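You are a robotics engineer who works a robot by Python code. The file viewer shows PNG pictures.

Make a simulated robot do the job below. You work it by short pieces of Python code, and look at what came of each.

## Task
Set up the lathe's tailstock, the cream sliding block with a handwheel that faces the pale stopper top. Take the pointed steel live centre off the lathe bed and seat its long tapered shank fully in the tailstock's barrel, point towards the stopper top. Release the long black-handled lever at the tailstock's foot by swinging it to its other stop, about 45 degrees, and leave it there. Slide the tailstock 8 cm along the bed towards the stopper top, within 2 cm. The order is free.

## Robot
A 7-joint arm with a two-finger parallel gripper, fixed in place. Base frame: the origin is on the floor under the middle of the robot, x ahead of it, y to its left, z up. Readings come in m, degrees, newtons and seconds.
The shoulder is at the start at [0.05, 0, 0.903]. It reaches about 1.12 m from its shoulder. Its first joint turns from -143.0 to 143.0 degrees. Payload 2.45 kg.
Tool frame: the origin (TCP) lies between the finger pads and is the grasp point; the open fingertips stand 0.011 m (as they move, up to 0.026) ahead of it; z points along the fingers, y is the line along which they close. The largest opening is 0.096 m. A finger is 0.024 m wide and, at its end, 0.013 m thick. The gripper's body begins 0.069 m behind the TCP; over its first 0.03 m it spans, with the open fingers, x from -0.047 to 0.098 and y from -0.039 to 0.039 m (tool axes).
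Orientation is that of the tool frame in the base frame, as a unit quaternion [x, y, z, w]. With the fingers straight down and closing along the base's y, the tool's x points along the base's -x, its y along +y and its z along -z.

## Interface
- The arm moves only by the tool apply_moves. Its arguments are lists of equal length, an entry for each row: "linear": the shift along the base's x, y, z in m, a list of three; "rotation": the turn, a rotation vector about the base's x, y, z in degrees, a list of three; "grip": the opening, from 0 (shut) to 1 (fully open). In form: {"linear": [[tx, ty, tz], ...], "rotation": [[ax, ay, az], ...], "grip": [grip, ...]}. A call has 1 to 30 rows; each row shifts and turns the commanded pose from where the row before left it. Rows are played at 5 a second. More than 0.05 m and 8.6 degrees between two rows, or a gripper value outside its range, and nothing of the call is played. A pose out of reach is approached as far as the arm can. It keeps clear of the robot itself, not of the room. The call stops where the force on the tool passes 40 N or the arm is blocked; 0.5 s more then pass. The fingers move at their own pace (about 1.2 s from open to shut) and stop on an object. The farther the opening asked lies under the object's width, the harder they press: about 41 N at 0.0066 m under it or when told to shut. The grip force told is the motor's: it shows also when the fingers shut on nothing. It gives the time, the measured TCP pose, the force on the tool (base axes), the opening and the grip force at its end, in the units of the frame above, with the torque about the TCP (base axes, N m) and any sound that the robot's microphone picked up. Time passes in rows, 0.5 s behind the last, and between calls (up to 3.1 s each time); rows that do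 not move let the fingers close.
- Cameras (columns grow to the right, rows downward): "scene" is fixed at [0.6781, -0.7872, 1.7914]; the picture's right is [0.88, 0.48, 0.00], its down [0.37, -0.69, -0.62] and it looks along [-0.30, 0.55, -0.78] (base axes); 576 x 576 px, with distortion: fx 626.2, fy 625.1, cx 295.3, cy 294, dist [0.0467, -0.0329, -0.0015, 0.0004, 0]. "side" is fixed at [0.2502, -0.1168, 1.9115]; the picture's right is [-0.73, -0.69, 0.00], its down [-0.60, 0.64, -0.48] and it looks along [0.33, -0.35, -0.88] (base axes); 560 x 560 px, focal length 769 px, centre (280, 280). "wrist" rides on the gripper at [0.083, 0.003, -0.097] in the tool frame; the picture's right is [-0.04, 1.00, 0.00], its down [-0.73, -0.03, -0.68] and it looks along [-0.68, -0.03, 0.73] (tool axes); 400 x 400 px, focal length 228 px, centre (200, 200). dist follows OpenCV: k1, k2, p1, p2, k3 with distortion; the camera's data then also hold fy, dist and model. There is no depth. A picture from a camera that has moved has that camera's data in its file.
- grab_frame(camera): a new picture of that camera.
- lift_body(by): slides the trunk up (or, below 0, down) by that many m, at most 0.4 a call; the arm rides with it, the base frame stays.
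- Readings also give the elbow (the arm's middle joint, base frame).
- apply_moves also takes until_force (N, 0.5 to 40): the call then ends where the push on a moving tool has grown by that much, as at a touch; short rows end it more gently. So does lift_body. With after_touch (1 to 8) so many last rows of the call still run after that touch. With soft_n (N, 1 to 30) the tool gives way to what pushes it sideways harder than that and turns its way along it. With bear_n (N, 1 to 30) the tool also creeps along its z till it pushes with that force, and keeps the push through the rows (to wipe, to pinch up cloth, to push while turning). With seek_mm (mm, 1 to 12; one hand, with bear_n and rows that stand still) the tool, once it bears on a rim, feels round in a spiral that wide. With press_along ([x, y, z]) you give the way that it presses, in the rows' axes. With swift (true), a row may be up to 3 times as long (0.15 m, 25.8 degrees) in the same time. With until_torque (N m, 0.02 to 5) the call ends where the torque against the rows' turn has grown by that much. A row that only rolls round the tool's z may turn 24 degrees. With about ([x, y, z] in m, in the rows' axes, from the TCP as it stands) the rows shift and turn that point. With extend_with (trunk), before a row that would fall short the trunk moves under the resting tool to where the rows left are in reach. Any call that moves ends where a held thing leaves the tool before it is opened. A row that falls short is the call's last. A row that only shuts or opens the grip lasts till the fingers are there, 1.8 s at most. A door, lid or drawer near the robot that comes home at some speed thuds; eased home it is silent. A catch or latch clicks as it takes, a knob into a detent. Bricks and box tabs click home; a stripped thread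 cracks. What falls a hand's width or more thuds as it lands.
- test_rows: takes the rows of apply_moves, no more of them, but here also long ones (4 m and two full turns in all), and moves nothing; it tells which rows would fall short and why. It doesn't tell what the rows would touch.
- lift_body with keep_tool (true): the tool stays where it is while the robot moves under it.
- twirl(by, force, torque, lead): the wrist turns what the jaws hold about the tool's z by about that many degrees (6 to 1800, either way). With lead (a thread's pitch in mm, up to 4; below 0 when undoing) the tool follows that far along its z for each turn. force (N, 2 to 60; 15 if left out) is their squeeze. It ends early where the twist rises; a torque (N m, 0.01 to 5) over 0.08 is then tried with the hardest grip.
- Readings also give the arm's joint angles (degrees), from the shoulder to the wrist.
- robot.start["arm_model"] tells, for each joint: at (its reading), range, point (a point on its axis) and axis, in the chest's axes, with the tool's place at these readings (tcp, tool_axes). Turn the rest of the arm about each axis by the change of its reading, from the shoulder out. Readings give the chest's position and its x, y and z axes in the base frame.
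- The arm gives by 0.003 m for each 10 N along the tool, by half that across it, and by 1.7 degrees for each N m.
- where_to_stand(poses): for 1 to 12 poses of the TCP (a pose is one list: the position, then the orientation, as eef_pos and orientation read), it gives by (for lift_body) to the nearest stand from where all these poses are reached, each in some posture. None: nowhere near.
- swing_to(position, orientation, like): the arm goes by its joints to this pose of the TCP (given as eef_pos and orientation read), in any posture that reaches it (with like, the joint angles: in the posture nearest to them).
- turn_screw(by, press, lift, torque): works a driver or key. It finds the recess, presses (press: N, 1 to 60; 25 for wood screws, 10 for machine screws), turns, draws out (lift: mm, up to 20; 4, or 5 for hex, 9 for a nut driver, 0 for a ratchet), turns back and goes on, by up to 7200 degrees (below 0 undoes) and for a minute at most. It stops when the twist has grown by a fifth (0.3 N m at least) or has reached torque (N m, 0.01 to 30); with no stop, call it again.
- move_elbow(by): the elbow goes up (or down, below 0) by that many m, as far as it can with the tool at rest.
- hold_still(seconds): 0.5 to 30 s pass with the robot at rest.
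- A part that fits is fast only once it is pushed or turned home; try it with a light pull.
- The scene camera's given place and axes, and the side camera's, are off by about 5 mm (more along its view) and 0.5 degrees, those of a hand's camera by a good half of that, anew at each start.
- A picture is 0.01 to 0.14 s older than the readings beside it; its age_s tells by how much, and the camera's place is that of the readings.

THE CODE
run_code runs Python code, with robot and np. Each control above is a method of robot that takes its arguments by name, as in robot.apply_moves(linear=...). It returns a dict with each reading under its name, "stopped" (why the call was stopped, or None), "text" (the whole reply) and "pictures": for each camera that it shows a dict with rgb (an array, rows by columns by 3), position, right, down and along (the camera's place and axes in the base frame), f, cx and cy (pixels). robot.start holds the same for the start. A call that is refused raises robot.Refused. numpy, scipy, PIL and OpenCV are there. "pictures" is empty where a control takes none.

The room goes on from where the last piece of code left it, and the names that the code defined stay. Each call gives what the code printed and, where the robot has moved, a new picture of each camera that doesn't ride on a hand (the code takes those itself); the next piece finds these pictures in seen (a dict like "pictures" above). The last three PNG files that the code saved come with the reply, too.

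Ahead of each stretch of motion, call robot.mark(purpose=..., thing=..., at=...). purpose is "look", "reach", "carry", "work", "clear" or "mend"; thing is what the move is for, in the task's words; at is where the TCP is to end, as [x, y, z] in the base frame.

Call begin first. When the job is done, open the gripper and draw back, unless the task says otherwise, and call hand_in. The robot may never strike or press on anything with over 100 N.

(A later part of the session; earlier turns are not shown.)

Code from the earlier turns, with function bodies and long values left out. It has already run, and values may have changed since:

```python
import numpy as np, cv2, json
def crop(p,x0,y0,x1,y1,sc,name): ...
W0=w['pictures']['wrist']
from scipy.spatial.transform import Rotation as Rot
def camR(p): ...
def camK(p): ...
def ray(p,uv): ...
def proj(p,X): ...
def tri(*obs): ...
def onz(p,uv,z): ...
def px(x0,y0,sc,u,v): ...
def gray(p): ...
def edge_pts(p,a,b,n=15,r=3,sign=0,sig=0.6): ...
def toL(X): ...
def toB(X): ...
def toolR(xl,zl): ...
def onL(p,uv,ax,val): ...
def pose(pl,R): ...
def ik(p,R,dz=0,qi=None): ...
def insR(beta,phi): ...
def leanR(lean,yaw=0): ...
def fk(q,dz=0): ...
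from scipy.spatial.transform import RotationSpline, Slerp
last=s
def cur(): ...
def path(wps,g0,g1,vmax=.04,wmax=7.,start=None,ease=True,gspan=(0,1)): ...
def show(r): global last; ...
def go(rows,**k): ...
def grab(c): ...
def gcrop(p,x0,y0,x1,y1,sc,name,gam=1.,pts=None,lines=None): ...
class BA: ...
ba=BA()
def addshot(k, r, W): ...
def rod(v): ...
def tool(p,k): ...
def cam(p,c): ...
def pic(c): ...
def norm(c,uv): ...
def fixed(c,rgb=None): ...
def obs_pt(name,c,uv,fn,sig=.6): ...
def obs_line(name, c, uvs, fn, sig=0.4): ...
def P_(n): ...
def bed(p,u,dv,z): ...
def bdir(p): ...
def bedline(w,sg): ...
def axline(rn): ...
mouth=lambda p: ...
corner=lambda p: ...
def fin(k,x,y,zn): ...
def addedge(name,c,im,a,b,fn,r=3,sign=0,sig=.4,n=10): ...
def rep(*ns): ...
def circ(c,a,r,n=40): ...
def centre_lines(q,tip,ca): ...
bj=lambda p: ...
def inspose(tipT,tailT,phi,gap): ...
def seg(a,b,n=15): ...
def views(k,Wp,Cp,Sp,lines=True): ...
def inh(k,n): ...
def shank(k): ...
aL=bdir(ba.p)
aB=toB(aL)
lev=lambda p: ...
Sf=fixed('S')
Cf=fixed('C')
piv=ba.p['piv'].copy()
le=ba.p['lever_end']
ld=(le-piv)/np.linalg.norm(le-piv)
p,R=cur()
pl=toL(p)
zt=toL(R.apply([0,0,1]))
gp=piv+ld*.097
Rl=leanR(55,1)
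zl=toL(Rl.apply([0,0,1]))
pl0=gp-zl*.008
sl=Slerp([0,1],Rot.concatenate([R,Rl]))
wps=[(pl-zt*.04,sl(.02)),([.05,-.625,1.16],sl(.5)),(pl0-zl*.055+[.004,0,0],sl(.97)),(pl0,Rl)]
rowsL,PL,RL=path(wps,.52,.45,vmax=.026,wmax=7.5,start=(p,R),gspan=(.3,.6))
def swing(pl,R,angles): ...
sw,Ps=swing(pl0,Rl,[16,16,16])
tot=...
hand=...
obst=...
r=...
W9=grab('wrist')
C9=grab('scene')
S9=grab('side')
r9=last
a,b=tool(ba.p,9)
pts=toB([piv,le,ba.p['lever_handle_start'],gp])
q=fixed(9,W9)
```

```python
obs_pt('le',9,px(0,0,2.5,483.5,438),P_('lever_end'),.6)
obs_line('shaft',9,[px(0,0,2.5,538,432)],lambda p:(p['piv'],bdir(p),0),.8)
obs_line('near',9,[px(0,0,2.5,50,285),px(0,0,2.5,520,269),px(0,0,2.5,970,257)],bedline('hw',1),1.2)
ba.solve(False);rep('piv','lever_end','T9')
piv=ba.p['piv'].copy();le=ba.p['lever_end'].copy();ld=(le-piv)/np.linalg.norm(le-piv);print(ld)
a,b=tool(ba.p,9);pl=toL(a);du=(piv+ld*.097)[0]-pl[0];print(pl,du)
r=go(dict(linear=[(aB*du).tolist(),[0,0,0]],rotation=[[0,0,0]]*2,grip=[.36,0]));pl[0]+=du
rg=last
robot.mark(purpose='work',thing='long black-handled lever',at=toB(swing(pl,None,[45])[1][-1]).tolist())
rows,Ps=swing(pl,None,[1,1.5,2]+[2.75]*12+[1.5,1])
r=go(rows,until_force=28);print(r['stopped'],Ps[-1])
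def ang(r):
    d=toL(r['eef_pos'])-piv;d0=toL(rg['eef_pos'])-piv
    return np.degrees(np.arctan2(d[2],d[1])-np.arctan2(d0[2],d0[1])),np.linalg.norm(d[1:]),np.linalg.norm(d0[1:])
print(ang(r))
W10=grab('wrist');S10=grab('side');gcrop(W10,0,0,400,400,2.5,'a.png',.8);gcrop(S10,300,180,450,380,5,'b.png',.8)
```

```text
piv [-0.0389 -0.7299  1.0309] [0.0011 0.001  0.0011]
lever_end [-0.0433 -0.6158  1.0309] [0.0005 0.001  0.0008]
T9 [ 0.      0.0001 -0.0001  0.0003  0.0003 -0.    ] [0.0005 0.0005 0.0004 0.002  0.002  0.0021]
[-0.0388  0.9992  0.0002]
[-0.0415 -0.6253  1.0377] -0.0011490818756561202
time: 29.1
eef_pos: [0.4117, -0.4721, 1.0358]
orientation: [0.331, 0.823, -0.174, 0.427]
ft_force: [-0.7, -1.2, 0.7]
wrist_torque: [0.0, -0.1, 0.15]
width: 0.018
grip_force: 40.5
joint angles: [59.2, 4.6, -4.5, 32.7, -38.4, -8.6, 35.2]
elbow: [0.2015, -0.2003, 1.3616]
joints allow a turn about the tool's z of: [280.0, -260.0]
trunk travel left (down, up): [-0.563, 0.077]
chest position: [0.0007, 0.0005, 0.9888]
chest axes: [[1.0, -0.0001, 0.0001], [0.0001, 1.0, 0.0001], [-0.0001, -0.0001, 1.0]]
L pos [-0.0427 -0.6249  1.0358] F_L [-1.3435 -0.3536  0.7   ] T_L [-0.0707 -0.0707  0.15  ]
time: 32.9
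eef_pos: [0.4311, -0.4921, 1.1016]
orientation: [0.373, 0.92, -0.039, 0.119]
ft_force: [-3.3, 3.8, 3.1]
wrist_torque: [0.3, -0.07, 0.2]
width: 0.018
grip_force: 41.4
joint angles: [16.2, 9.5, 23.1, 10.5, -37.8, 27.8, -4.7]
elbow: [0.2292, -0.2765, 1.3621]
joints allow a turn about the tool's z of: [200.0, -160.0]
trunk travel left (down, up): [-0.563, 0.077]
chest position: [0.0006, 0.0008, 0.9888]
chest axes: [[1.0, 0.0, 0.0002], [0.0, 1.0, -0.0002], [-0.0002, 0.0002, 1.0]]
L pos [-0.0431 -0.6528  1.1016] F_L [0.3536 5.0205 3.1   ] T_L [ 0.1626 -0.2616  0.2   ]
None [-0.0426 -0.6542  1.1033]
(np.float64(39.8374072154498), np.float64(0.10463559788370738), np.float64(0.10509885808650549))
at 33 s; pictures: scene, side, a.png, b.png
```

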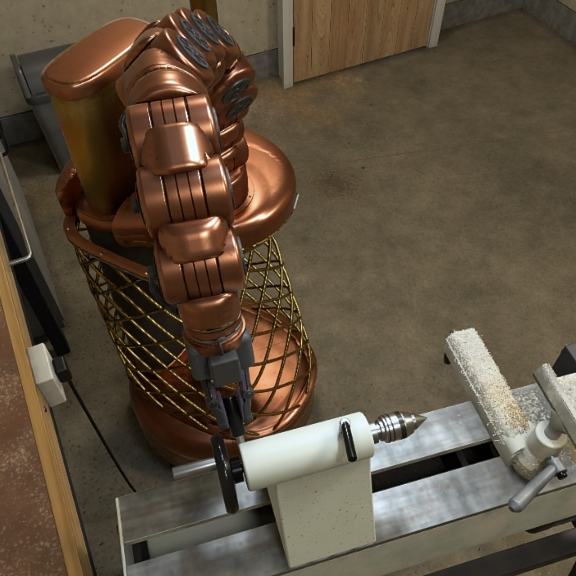

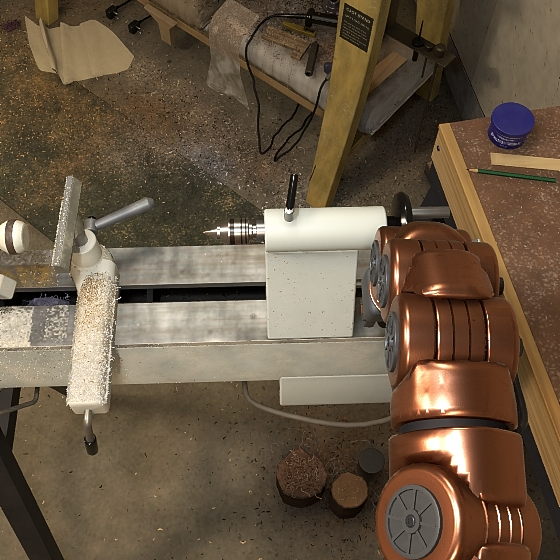

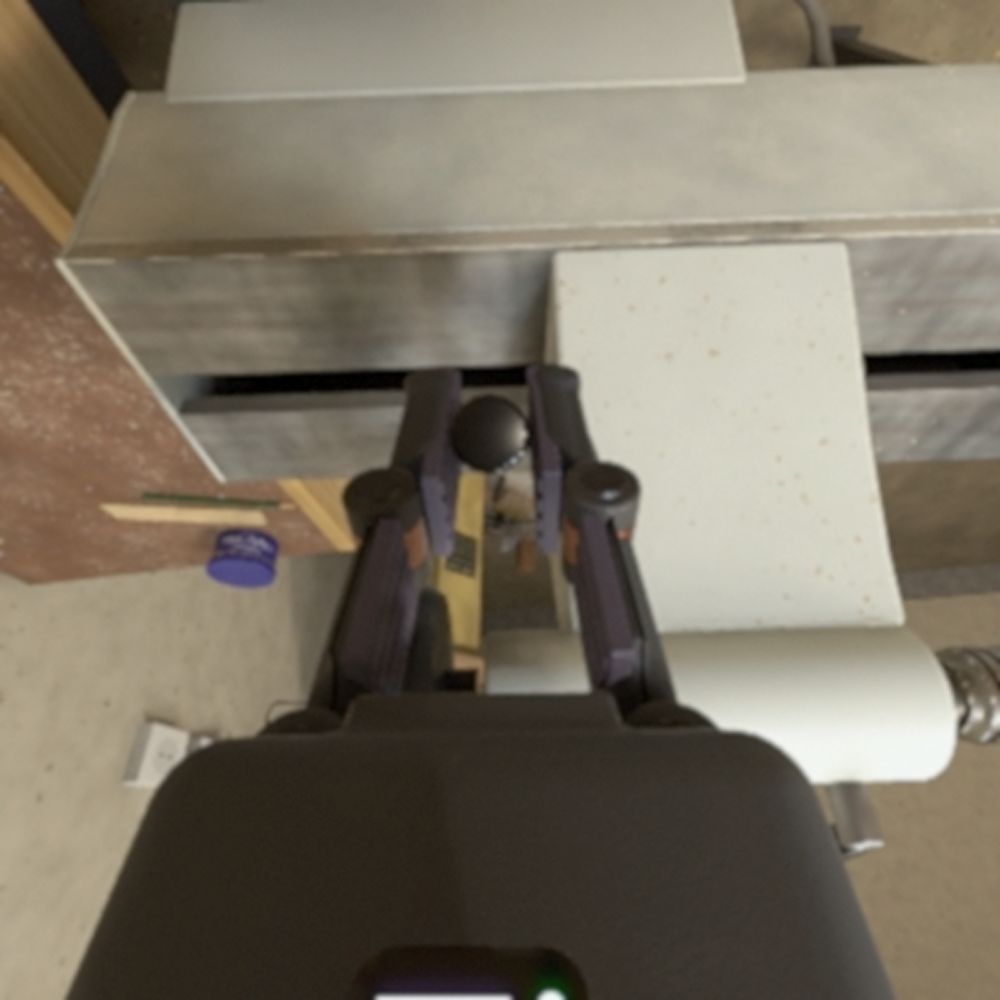

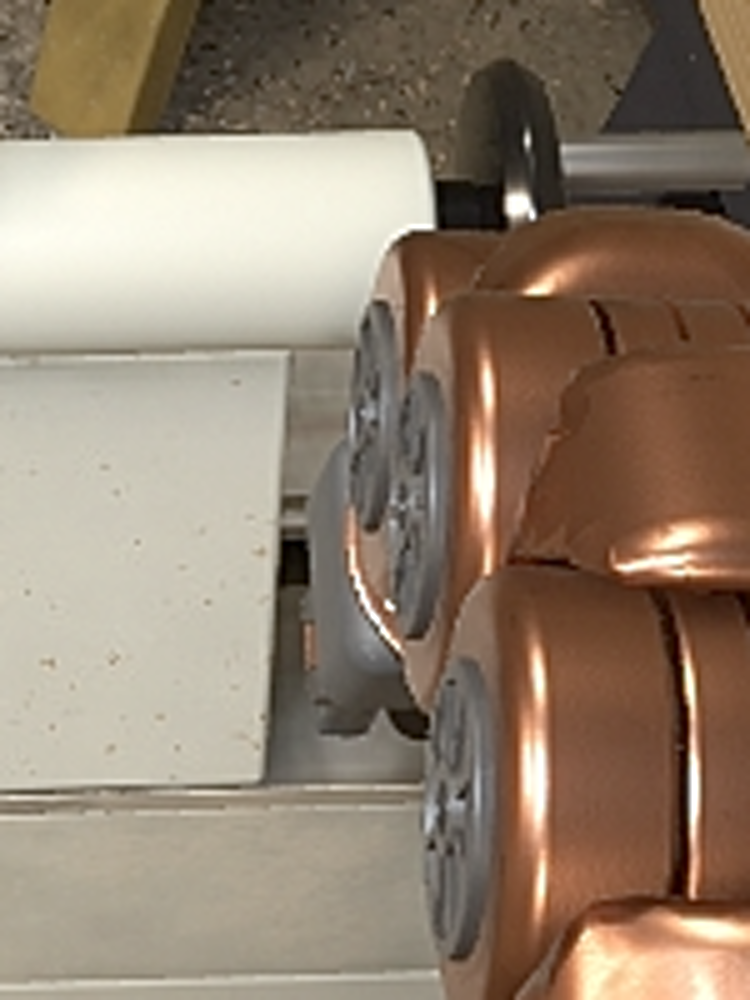

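```python
rad=(Ps[-1]-piv)*[0,1,1];rad/=np.linalg.norm(rad)
rows,Ps2=swing(Ps[-1]+rad*.0007,None,[1.25]*4+[.8]*7)
rows['linear'][0]=(np.array(rows['linear'][0])+toB(rad*.0007)).tolist()
r=go(rows,until_force=8);print(r['stopped'],ang(r))
def levT(r):
    d=toL(r['eef_pos'])-piv;return (np.cross(d,toL(r['ft_force']))+toL(r['wrist_torque']))[0]
print('torque about the pivot',levT(r),'tool turn',toL(np.degrees((Rot.from_quat(r['orientation'])*Rot.from_quat(rg['orientation']).inv()).as_rotvec())))
W11=grab('wrist');C11=grab('scene');r11=last;gcrop(W11,0,0,400,400,2.5,'a.png',.8);gcrop(C11,160,340,300,480,7,'b.png',.7)
```

```text
time: 34.8
eef_pos: [0.4354, -0.498, 1.1091]
orientation: [0.373, 0.925, -0.018, 0.07]
ft_force: [-0.9, 1.7, -1.1]
wrist_torque: [0.02, -0.02, 0.2]
width: 0.018
grip_force: 41.1
joint angles: [11.9, 13.8, 22.8, 3.8, -31.4, 33.9, -14.2]
elbow: [0.2859, -0.2772, 1.3429]
joints allow a turn about the tool's z of: [190.0, -160.0]
trunk travel left (down, up): [-0.563, 0.077]
chest position: [0.0007, 0.0006, 0.9885]
chest axes: [[1.0, 0.0, 0.0001], [0.0, 1.0, -0.0001], [-0.0001, 0.0001, 1.0]]
stopped in row 7: the force on the tool changed by as much as was asked; the commanded pose now lies on the row's line, as far along as the tool got
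L pos [-0.0443 -0.66    1.1091] F_L [ 0.5657  1.8385 -1.1   ] T_L [ 0.     -0.0283  0.2   ]
stopped in row 7: the force on the tool changed by as much as was asked; the commanded pose now lies on the row's line, as far along as the tool got (np.float64(45.52818256837389), np.float64(0.10490511166579104), np.float64(0.10509885808650549))
torque about the pivot -0.2206978003216533 tool turn [46.7255 -0.318   0.4349]
at 35 s; pictures: scene, side, a.png, b.png
```

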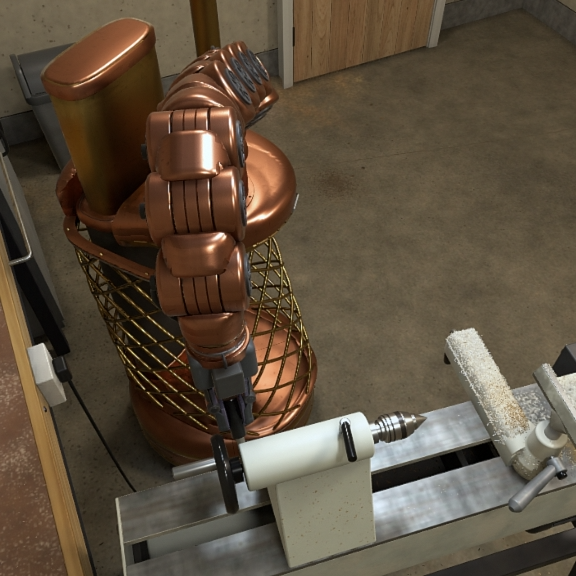

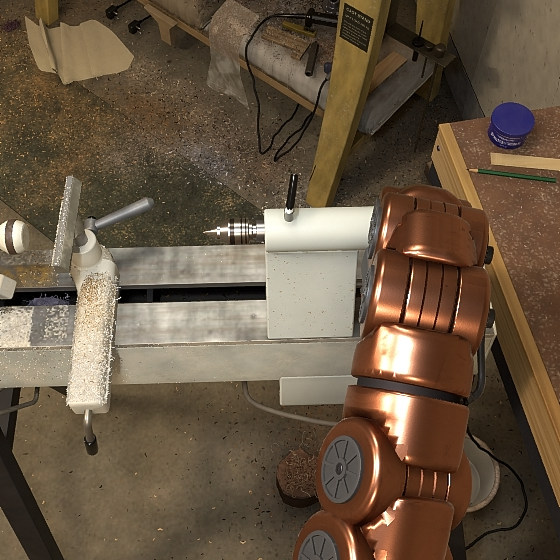

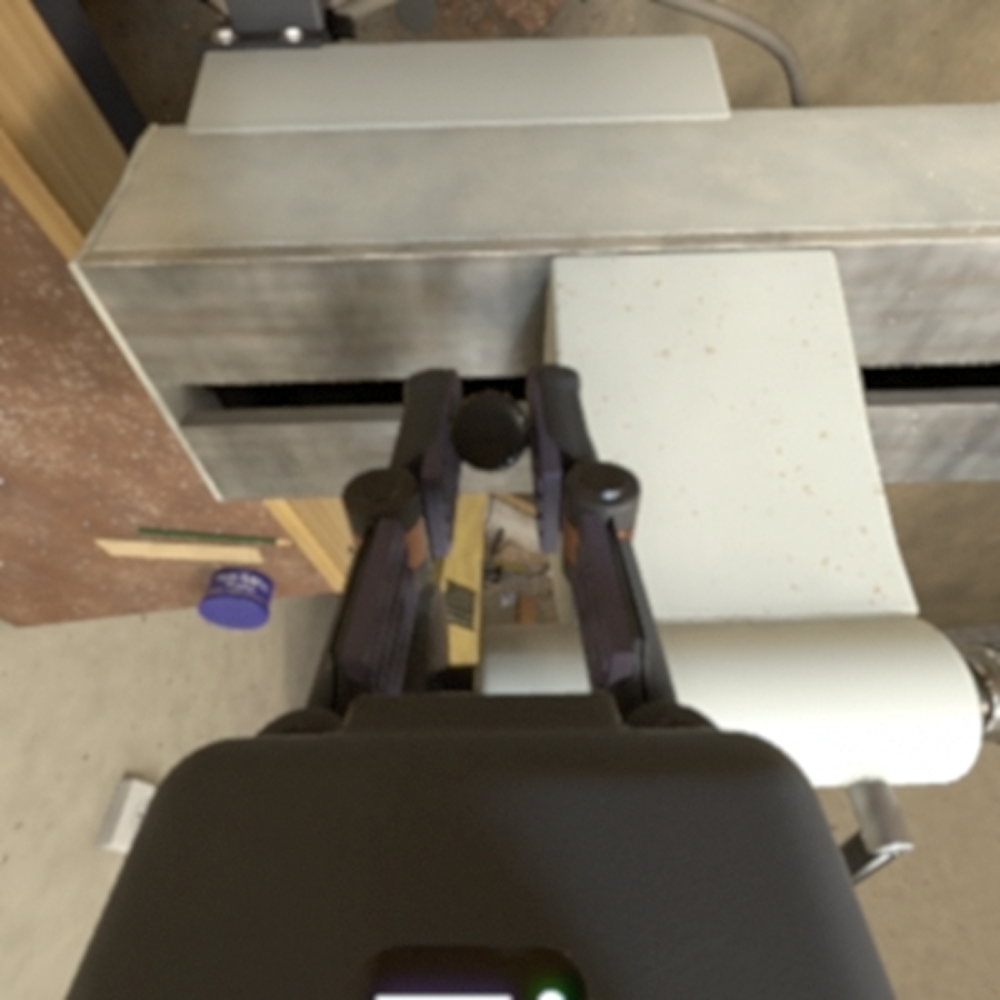

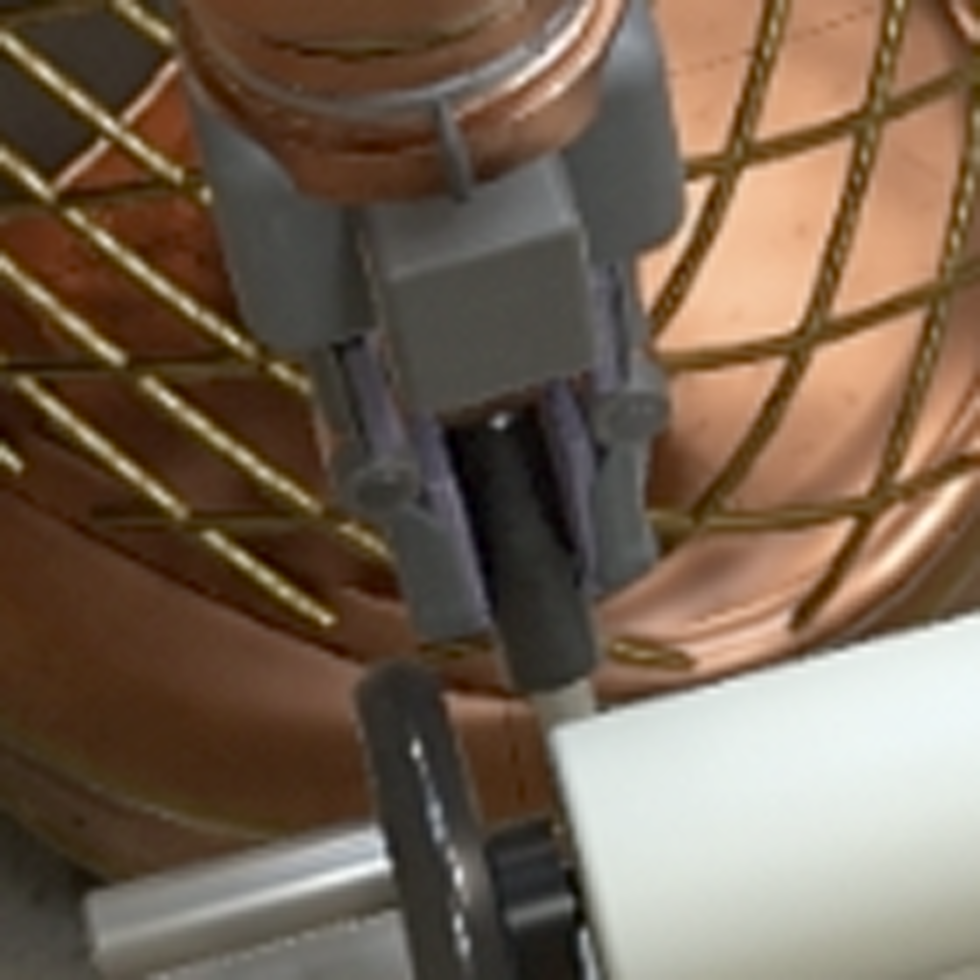

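```python
steps=[.002,.003]+[.005]*14+[.004,.002]
rows=dict(linear=[(aB*x).tolist() for x in steps],rotation=[[0,0,0]]*len(steps),grip=[0]*len(steps))
t=robot.test_rows(**rows)['text'];print(t,sum(steps))
if 'every row' in t:
    robot.mark(purpose='work',thing='tailstock',at=(np.array(r11['eef_pos'])+aB*.08).tolist())
    r=go(rows,until_force=25);print(r['stopped'],ang(r),levT(r),toL(r['eef_pos'])-toL(r11['eef_pos']))
    S12=grab('side');W12=grab('wrist');r12=last
    gcrop(S12,100,160,400,360,3.5,'a.png',.9,pts=proj(fixed('S'),toB([mouth(ba.p)+aL*.08,mouth(ba.p)+aL*.143])))
    gcrop(W12,0,0,400,400,2.5,'b.png',.8)
```

```text
every row is in reach 0.081
time: 38.8
eef_pos: [0.4905, -0.4433, 1.1096]
orientation: [0.375, 0.924, -0.021, 0.068]
ft_force: [-6.5, -5.2, 1.1]
wrist_torque: [0.1, -0.34, 0.37]
width: 0.018
grip_force: 41.0
joint angles: [7.2, 12.9, 21.6, 5.7, -32.7, 32.8, -3.9]
elbow: [0.3072, -0.2455, 1.3548]
joints allow a turn about the tool's z of: [190.0, -170.0]
trunk travel left (down, up): [-0.563, 0.077]
chest position: [0.0005, 0.0003, 0.9885]
chest axes: [[1.0, 0.0, 0.0004], [0.0, 1.0, 0.0003], [-0.0004, -0.0003, 1.0]]
L pos [ 0.0334 -0.6603  1.1096] F_L [-8.2731  0.9192  1.1   ] T_L [-0.1697 -0.3111  0.37  ]
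None (np.float64(45.824824332402876), np.float64(0.10509081262524204), np.float64(0.10509885808650549)) -0.16547145570140367 [ 0.0776 -0.0003  0.0005]
at 39 s; pictures: scene, side, a.png, b.png
```

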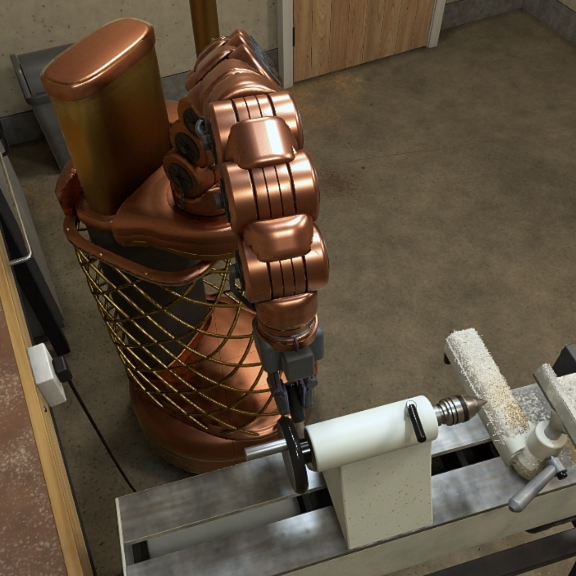

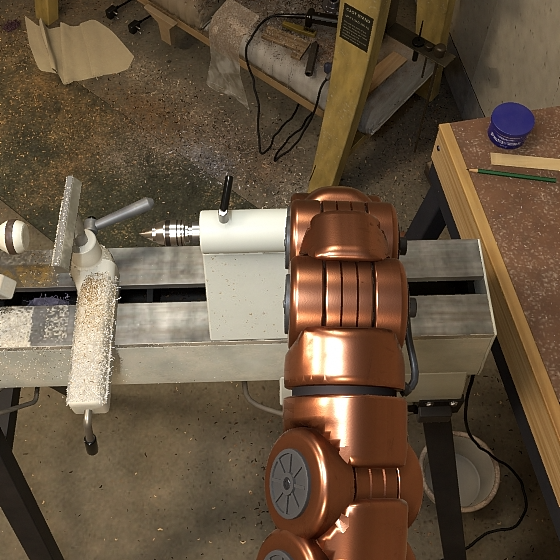

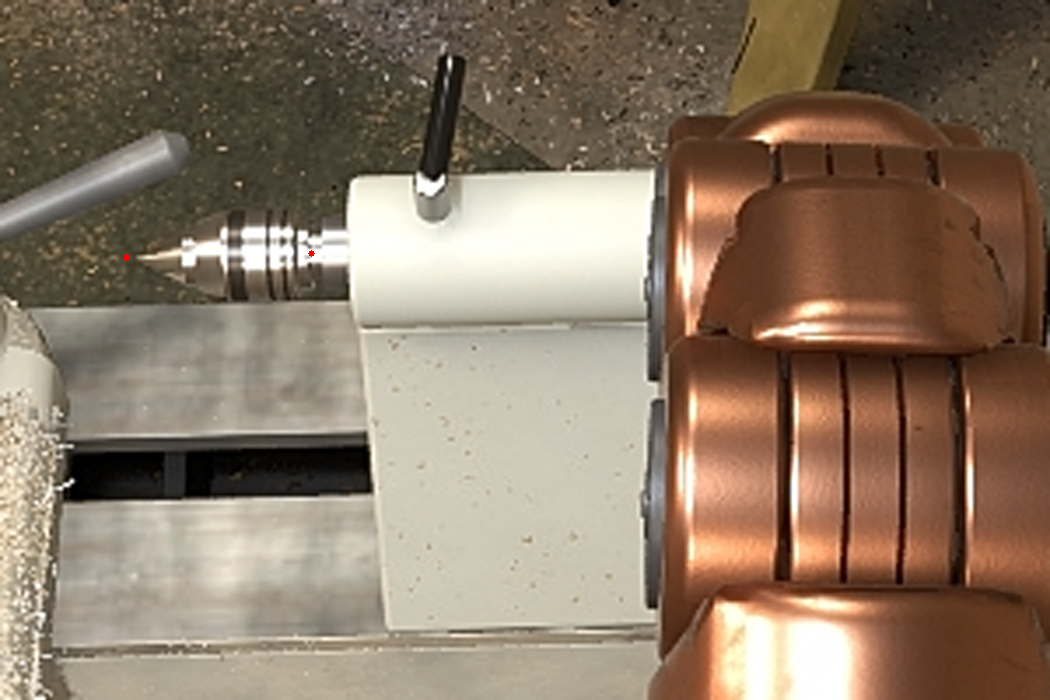

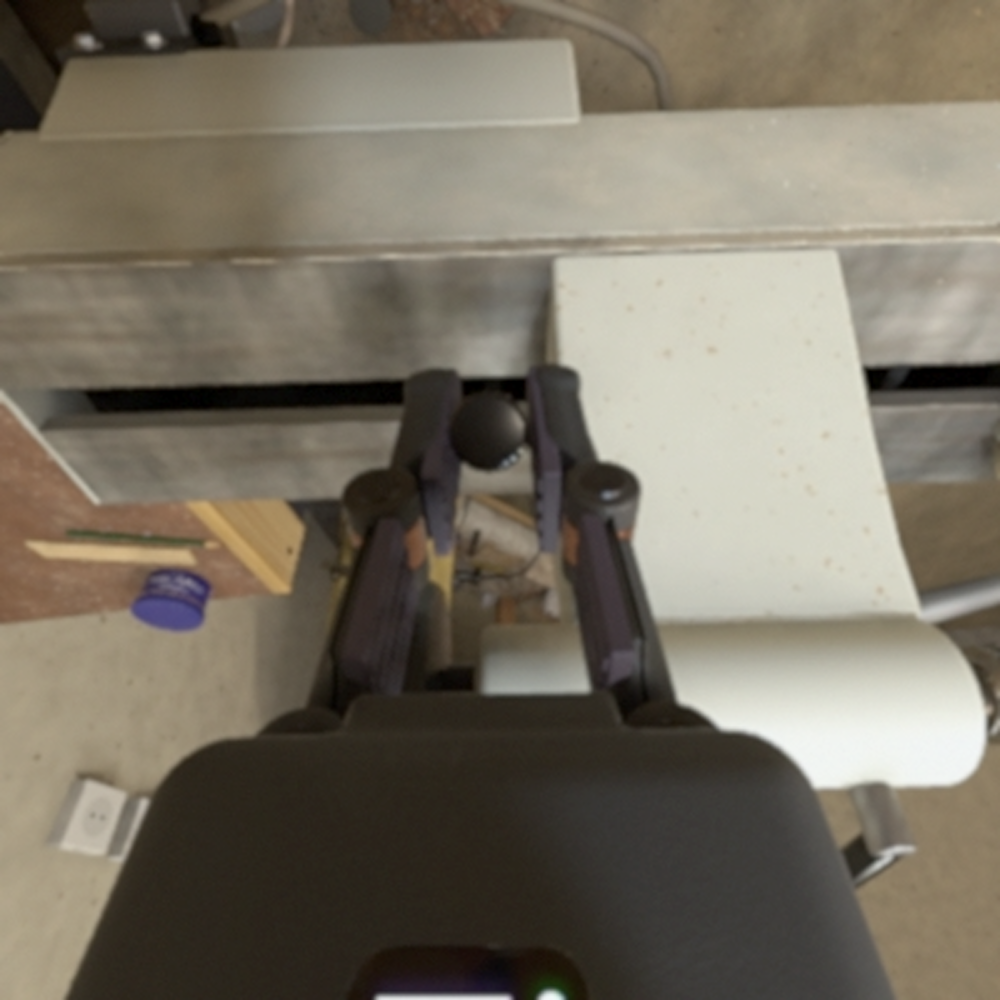

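```python
p,R=cur();pl=toL(p);end=pl+[0,.14,.10]
rows,P,RR=path([(pl+[0,.03,.036],R),(end,R)],.5,1,vmax=.03,gspan=(.3,1))
t=robot.test_rows(**rows)['text'];print(t)
robot.mark(purpose='clear',thing='long black-handled lever',at=toB(end).tolist())
r=go(dict(linear=[[0,0,0]],rotation=[[0,0,0]],grip=[.5]))
if 'every row' in t and r['width']>.04: r=go(rows)
S13=grab('side');C13=grab('scene');W13=grab('wrist')
sh=aL*.077;Q=Rot.from_rotvec(aL*np.radians(45))
pts=toB([mouth(ba.p)+sh,mouth(ba.p)+aL*.063+sh,piv+Q.apply(le-piv)+sh,piv+Q.apply(ba.p['lever_handle_start']-piv)+sh,ba.p['crank_end']+sh,ba.p['quill_lock_end']+sh])
gcrop(C13,230,350,510,560,4,'a.png',.8,pts=proj(fixed('C'),pts))
addshot(13,last,W13);gcrop(W13,0,0,400,400,2.5,'b.png',.8,pts=proj(fixed(13),pts))
```

```text
every row is in reach
time: 39.9
eef_pos: [0.491, -0.4432, 1.1093]
orientation: [0.375, 0.924, -0.02, 0.068]
ft_force: [0.0, -0.1, 0.1]
mean force: [-0.58, -0.01, -0.05]
wrist_torque: [0.02, -0.03, 0.04]
width: 0.0483
grip_force: 0.1
joint angles: [7.3, 12.9, 21.6, 5.8, -32.6, 32.7, -3.9]
elbow: [0.3072, -0.2455, 1.3548]
joints allow a turn about the tool's z of: [190.0, -170.0]
trunk travel left (down, up): [-0.563, 0.077]
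chest position: [0.0008, 0.0005, 0.9884]
chest axes: [[1.0, 0.0, 0.0], [0.0, 1.0, 0.0001], [0.0, -0.0001, 1.0]]
L pos [ 0.0338 -0.6606  1.1093] F_L [-0.0707 -0.0707  0.1   ] T_L [-0.0071 -0.0354  0.04  ]
time: 42.0
eef_pos: [0.3953, -0.3427, 1.2098]
orientation: [0.377, 0.923, -0.025, 0.068]
ft_force: [0.3, 0.5, -0.3]
wrist_torque: [-0.01, -0.01, 0.0]
width: 0.0959
grip_force: 0.0
joint angles: [11.3, 2.8, 18.1, 14.2, -39.6, 33.4, 12.9]
elbow: [0.1679, -0.1961, 1.4481]
joints allow a turn about the tool's z of: [170.0, -190.0]
trunk travel left (down, up): [-0.563, 0.077]
chest position: [0.0008, 0.0006, 0.9884]
chest axes: [[1.0, 0.0, 0.0], [0.0, 1.0, 0.0], [0.0, 0.0, 1.0]]
L pos [ 0.0372 -0.5218  1.2098] F_L [ 0.5657  0.1414 -0.3   ] T_L [-0.0141 -0.      0.    ]
at 42 s; pictures: scene, side, a.png, b.png
```

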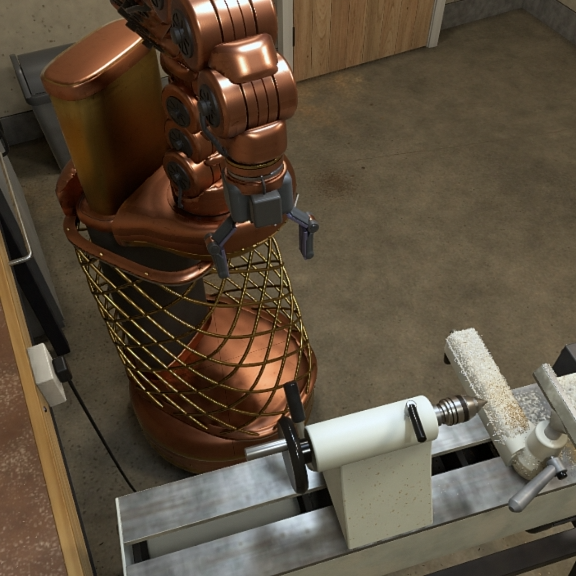

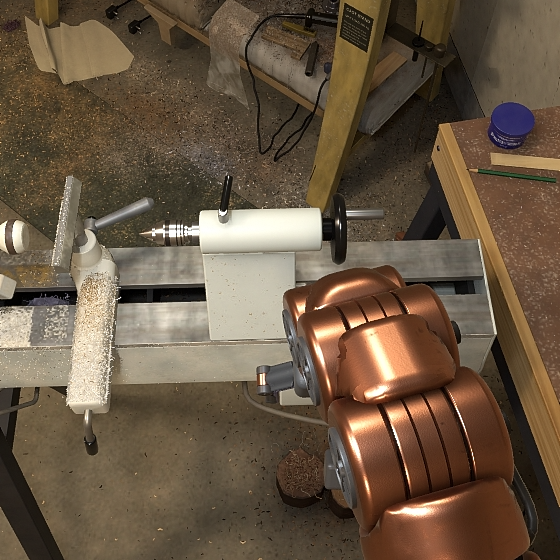

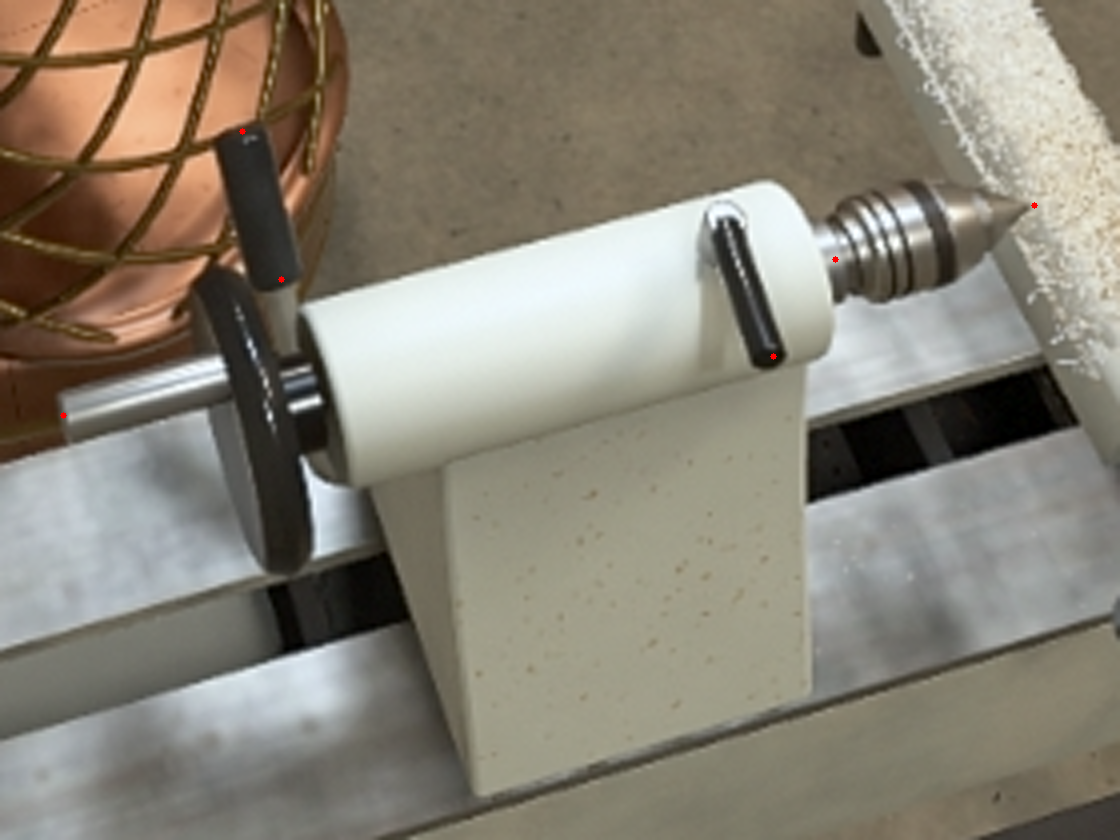

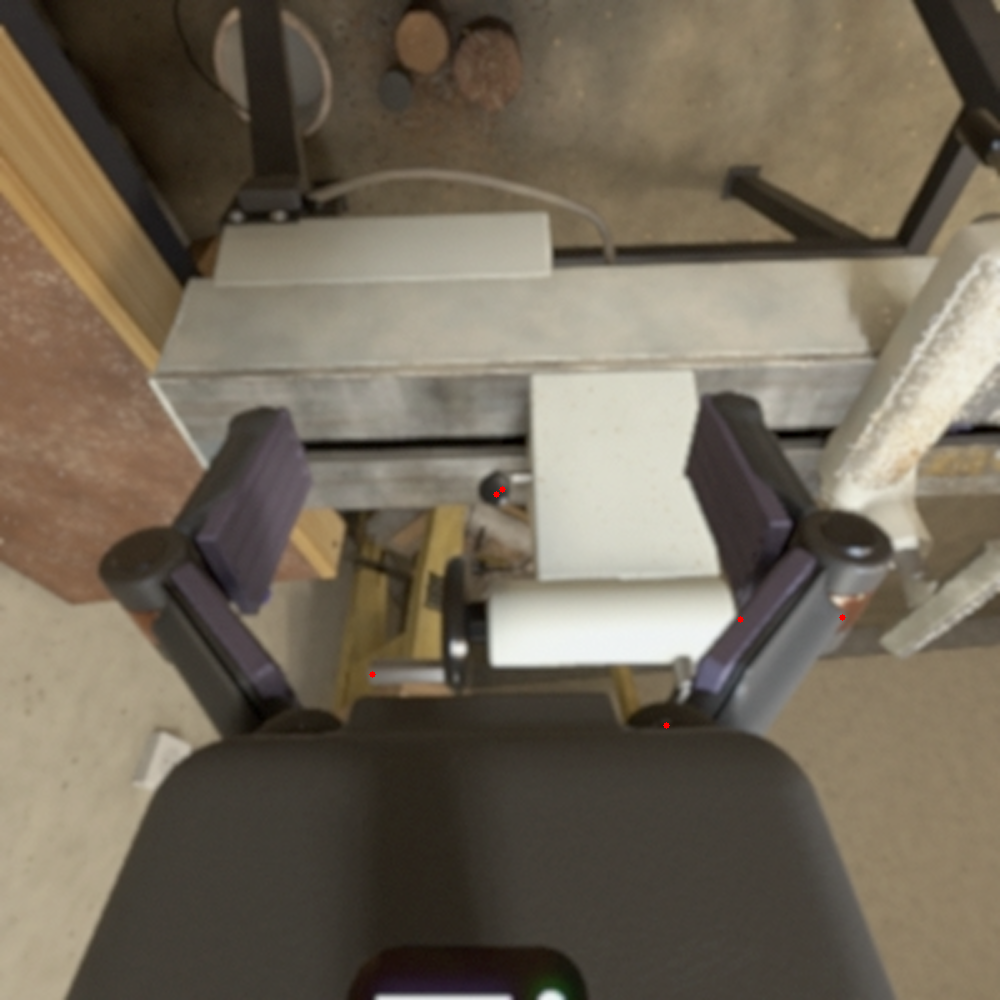

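```python
C14=grab('scene');W14=grab('wrist')
print(proj(fixed(13),toB([piv+sh+aL*.015]))*2.5)
crop(np.hstack([W13['rgb'][175:215,180:220],W14['rgb'][175:215,180:220]]),0,0,80,40,12,'a.png')
crop(np.hstack([C13['rgb'][370:430,275:315],C14['rgb'][370:430,275:315]]),0,0,80,60,12,'b.png')
X,e=tri((fixed(13),px(0,0,2.5,495,488)),(fixed('C'),px(230,350,4,240,131)));d=toL(X)-piv;print(toL(X),e,np.degrees(np.arctan2(d[2],d[1])))
```

```text
[[527.3158 478.8774]]
[ 0.0331 -0.6473  1.1091] [array([0.1644, 0.02  ]), array([-0.169 ,  0.0329])] 43.41464033252723
at 42 s; pictures: a.png, b.png
```

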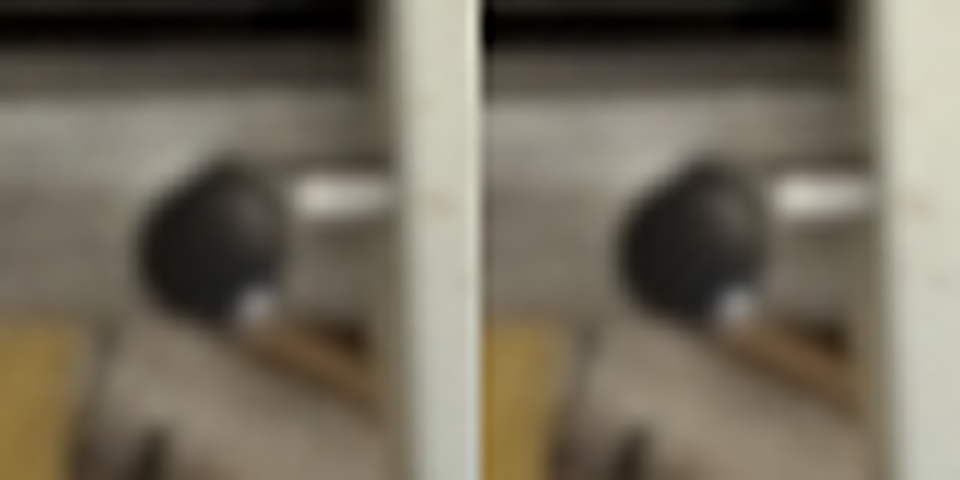

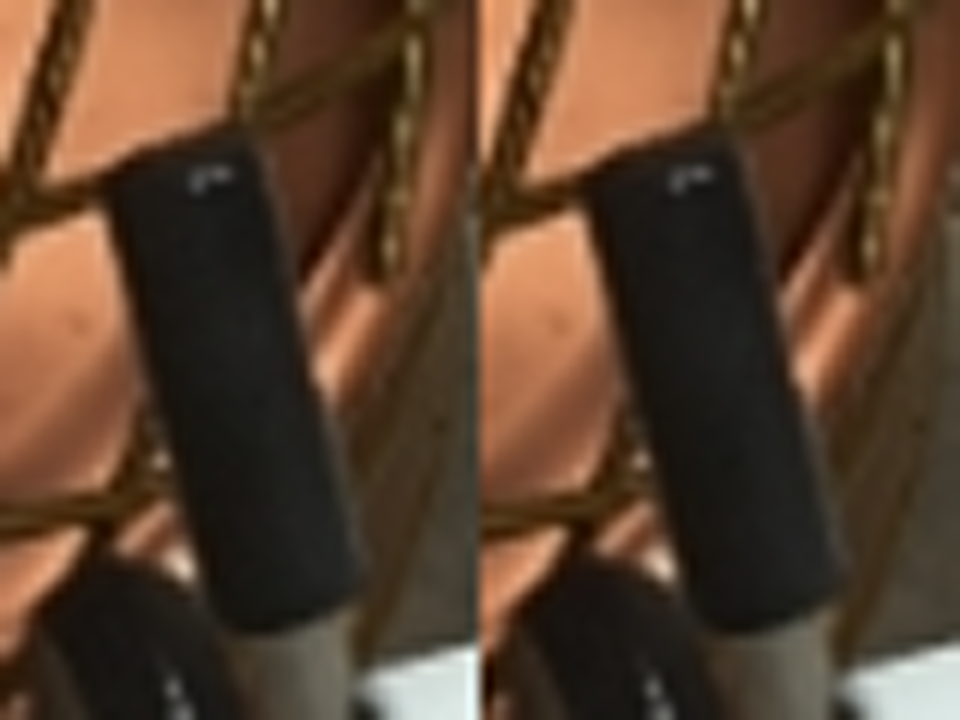

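```python
addshot(11,r11,W11);addshot(12,r12,W12)
Rl_=np.linalg.norm((le-piv)[1:])
for k,uv in[(9,(483.5,438)),(11,(490,430)),(12,(488,430)),(13,(494.4,490))]:
    o,d=ray(fixed(k),np.array(uv)/2.5);o=toL(o)-piv;d=toL(d)
    t=min(np.roots([d[1:]@d[1:],2*o[1:]@d[1:],o[1:]@o[1:]-Rl_**2]));X=o+t*d
    print(k,np.degrees(np.arctan2(X[2],X[1])),X[0]+piv[0])
```

```text
9 -0.029440436343982534 -0.04336695535017185
11 44.053889887387534 -0.044431249837687446
12 43.882463516460646 0.03179160753802499
13 43.90378354732621 0.03260679884777274
at 42 s; pictures: none, as the robot has not moved
```

Request:
hand_in()

```text
Handed in.
```

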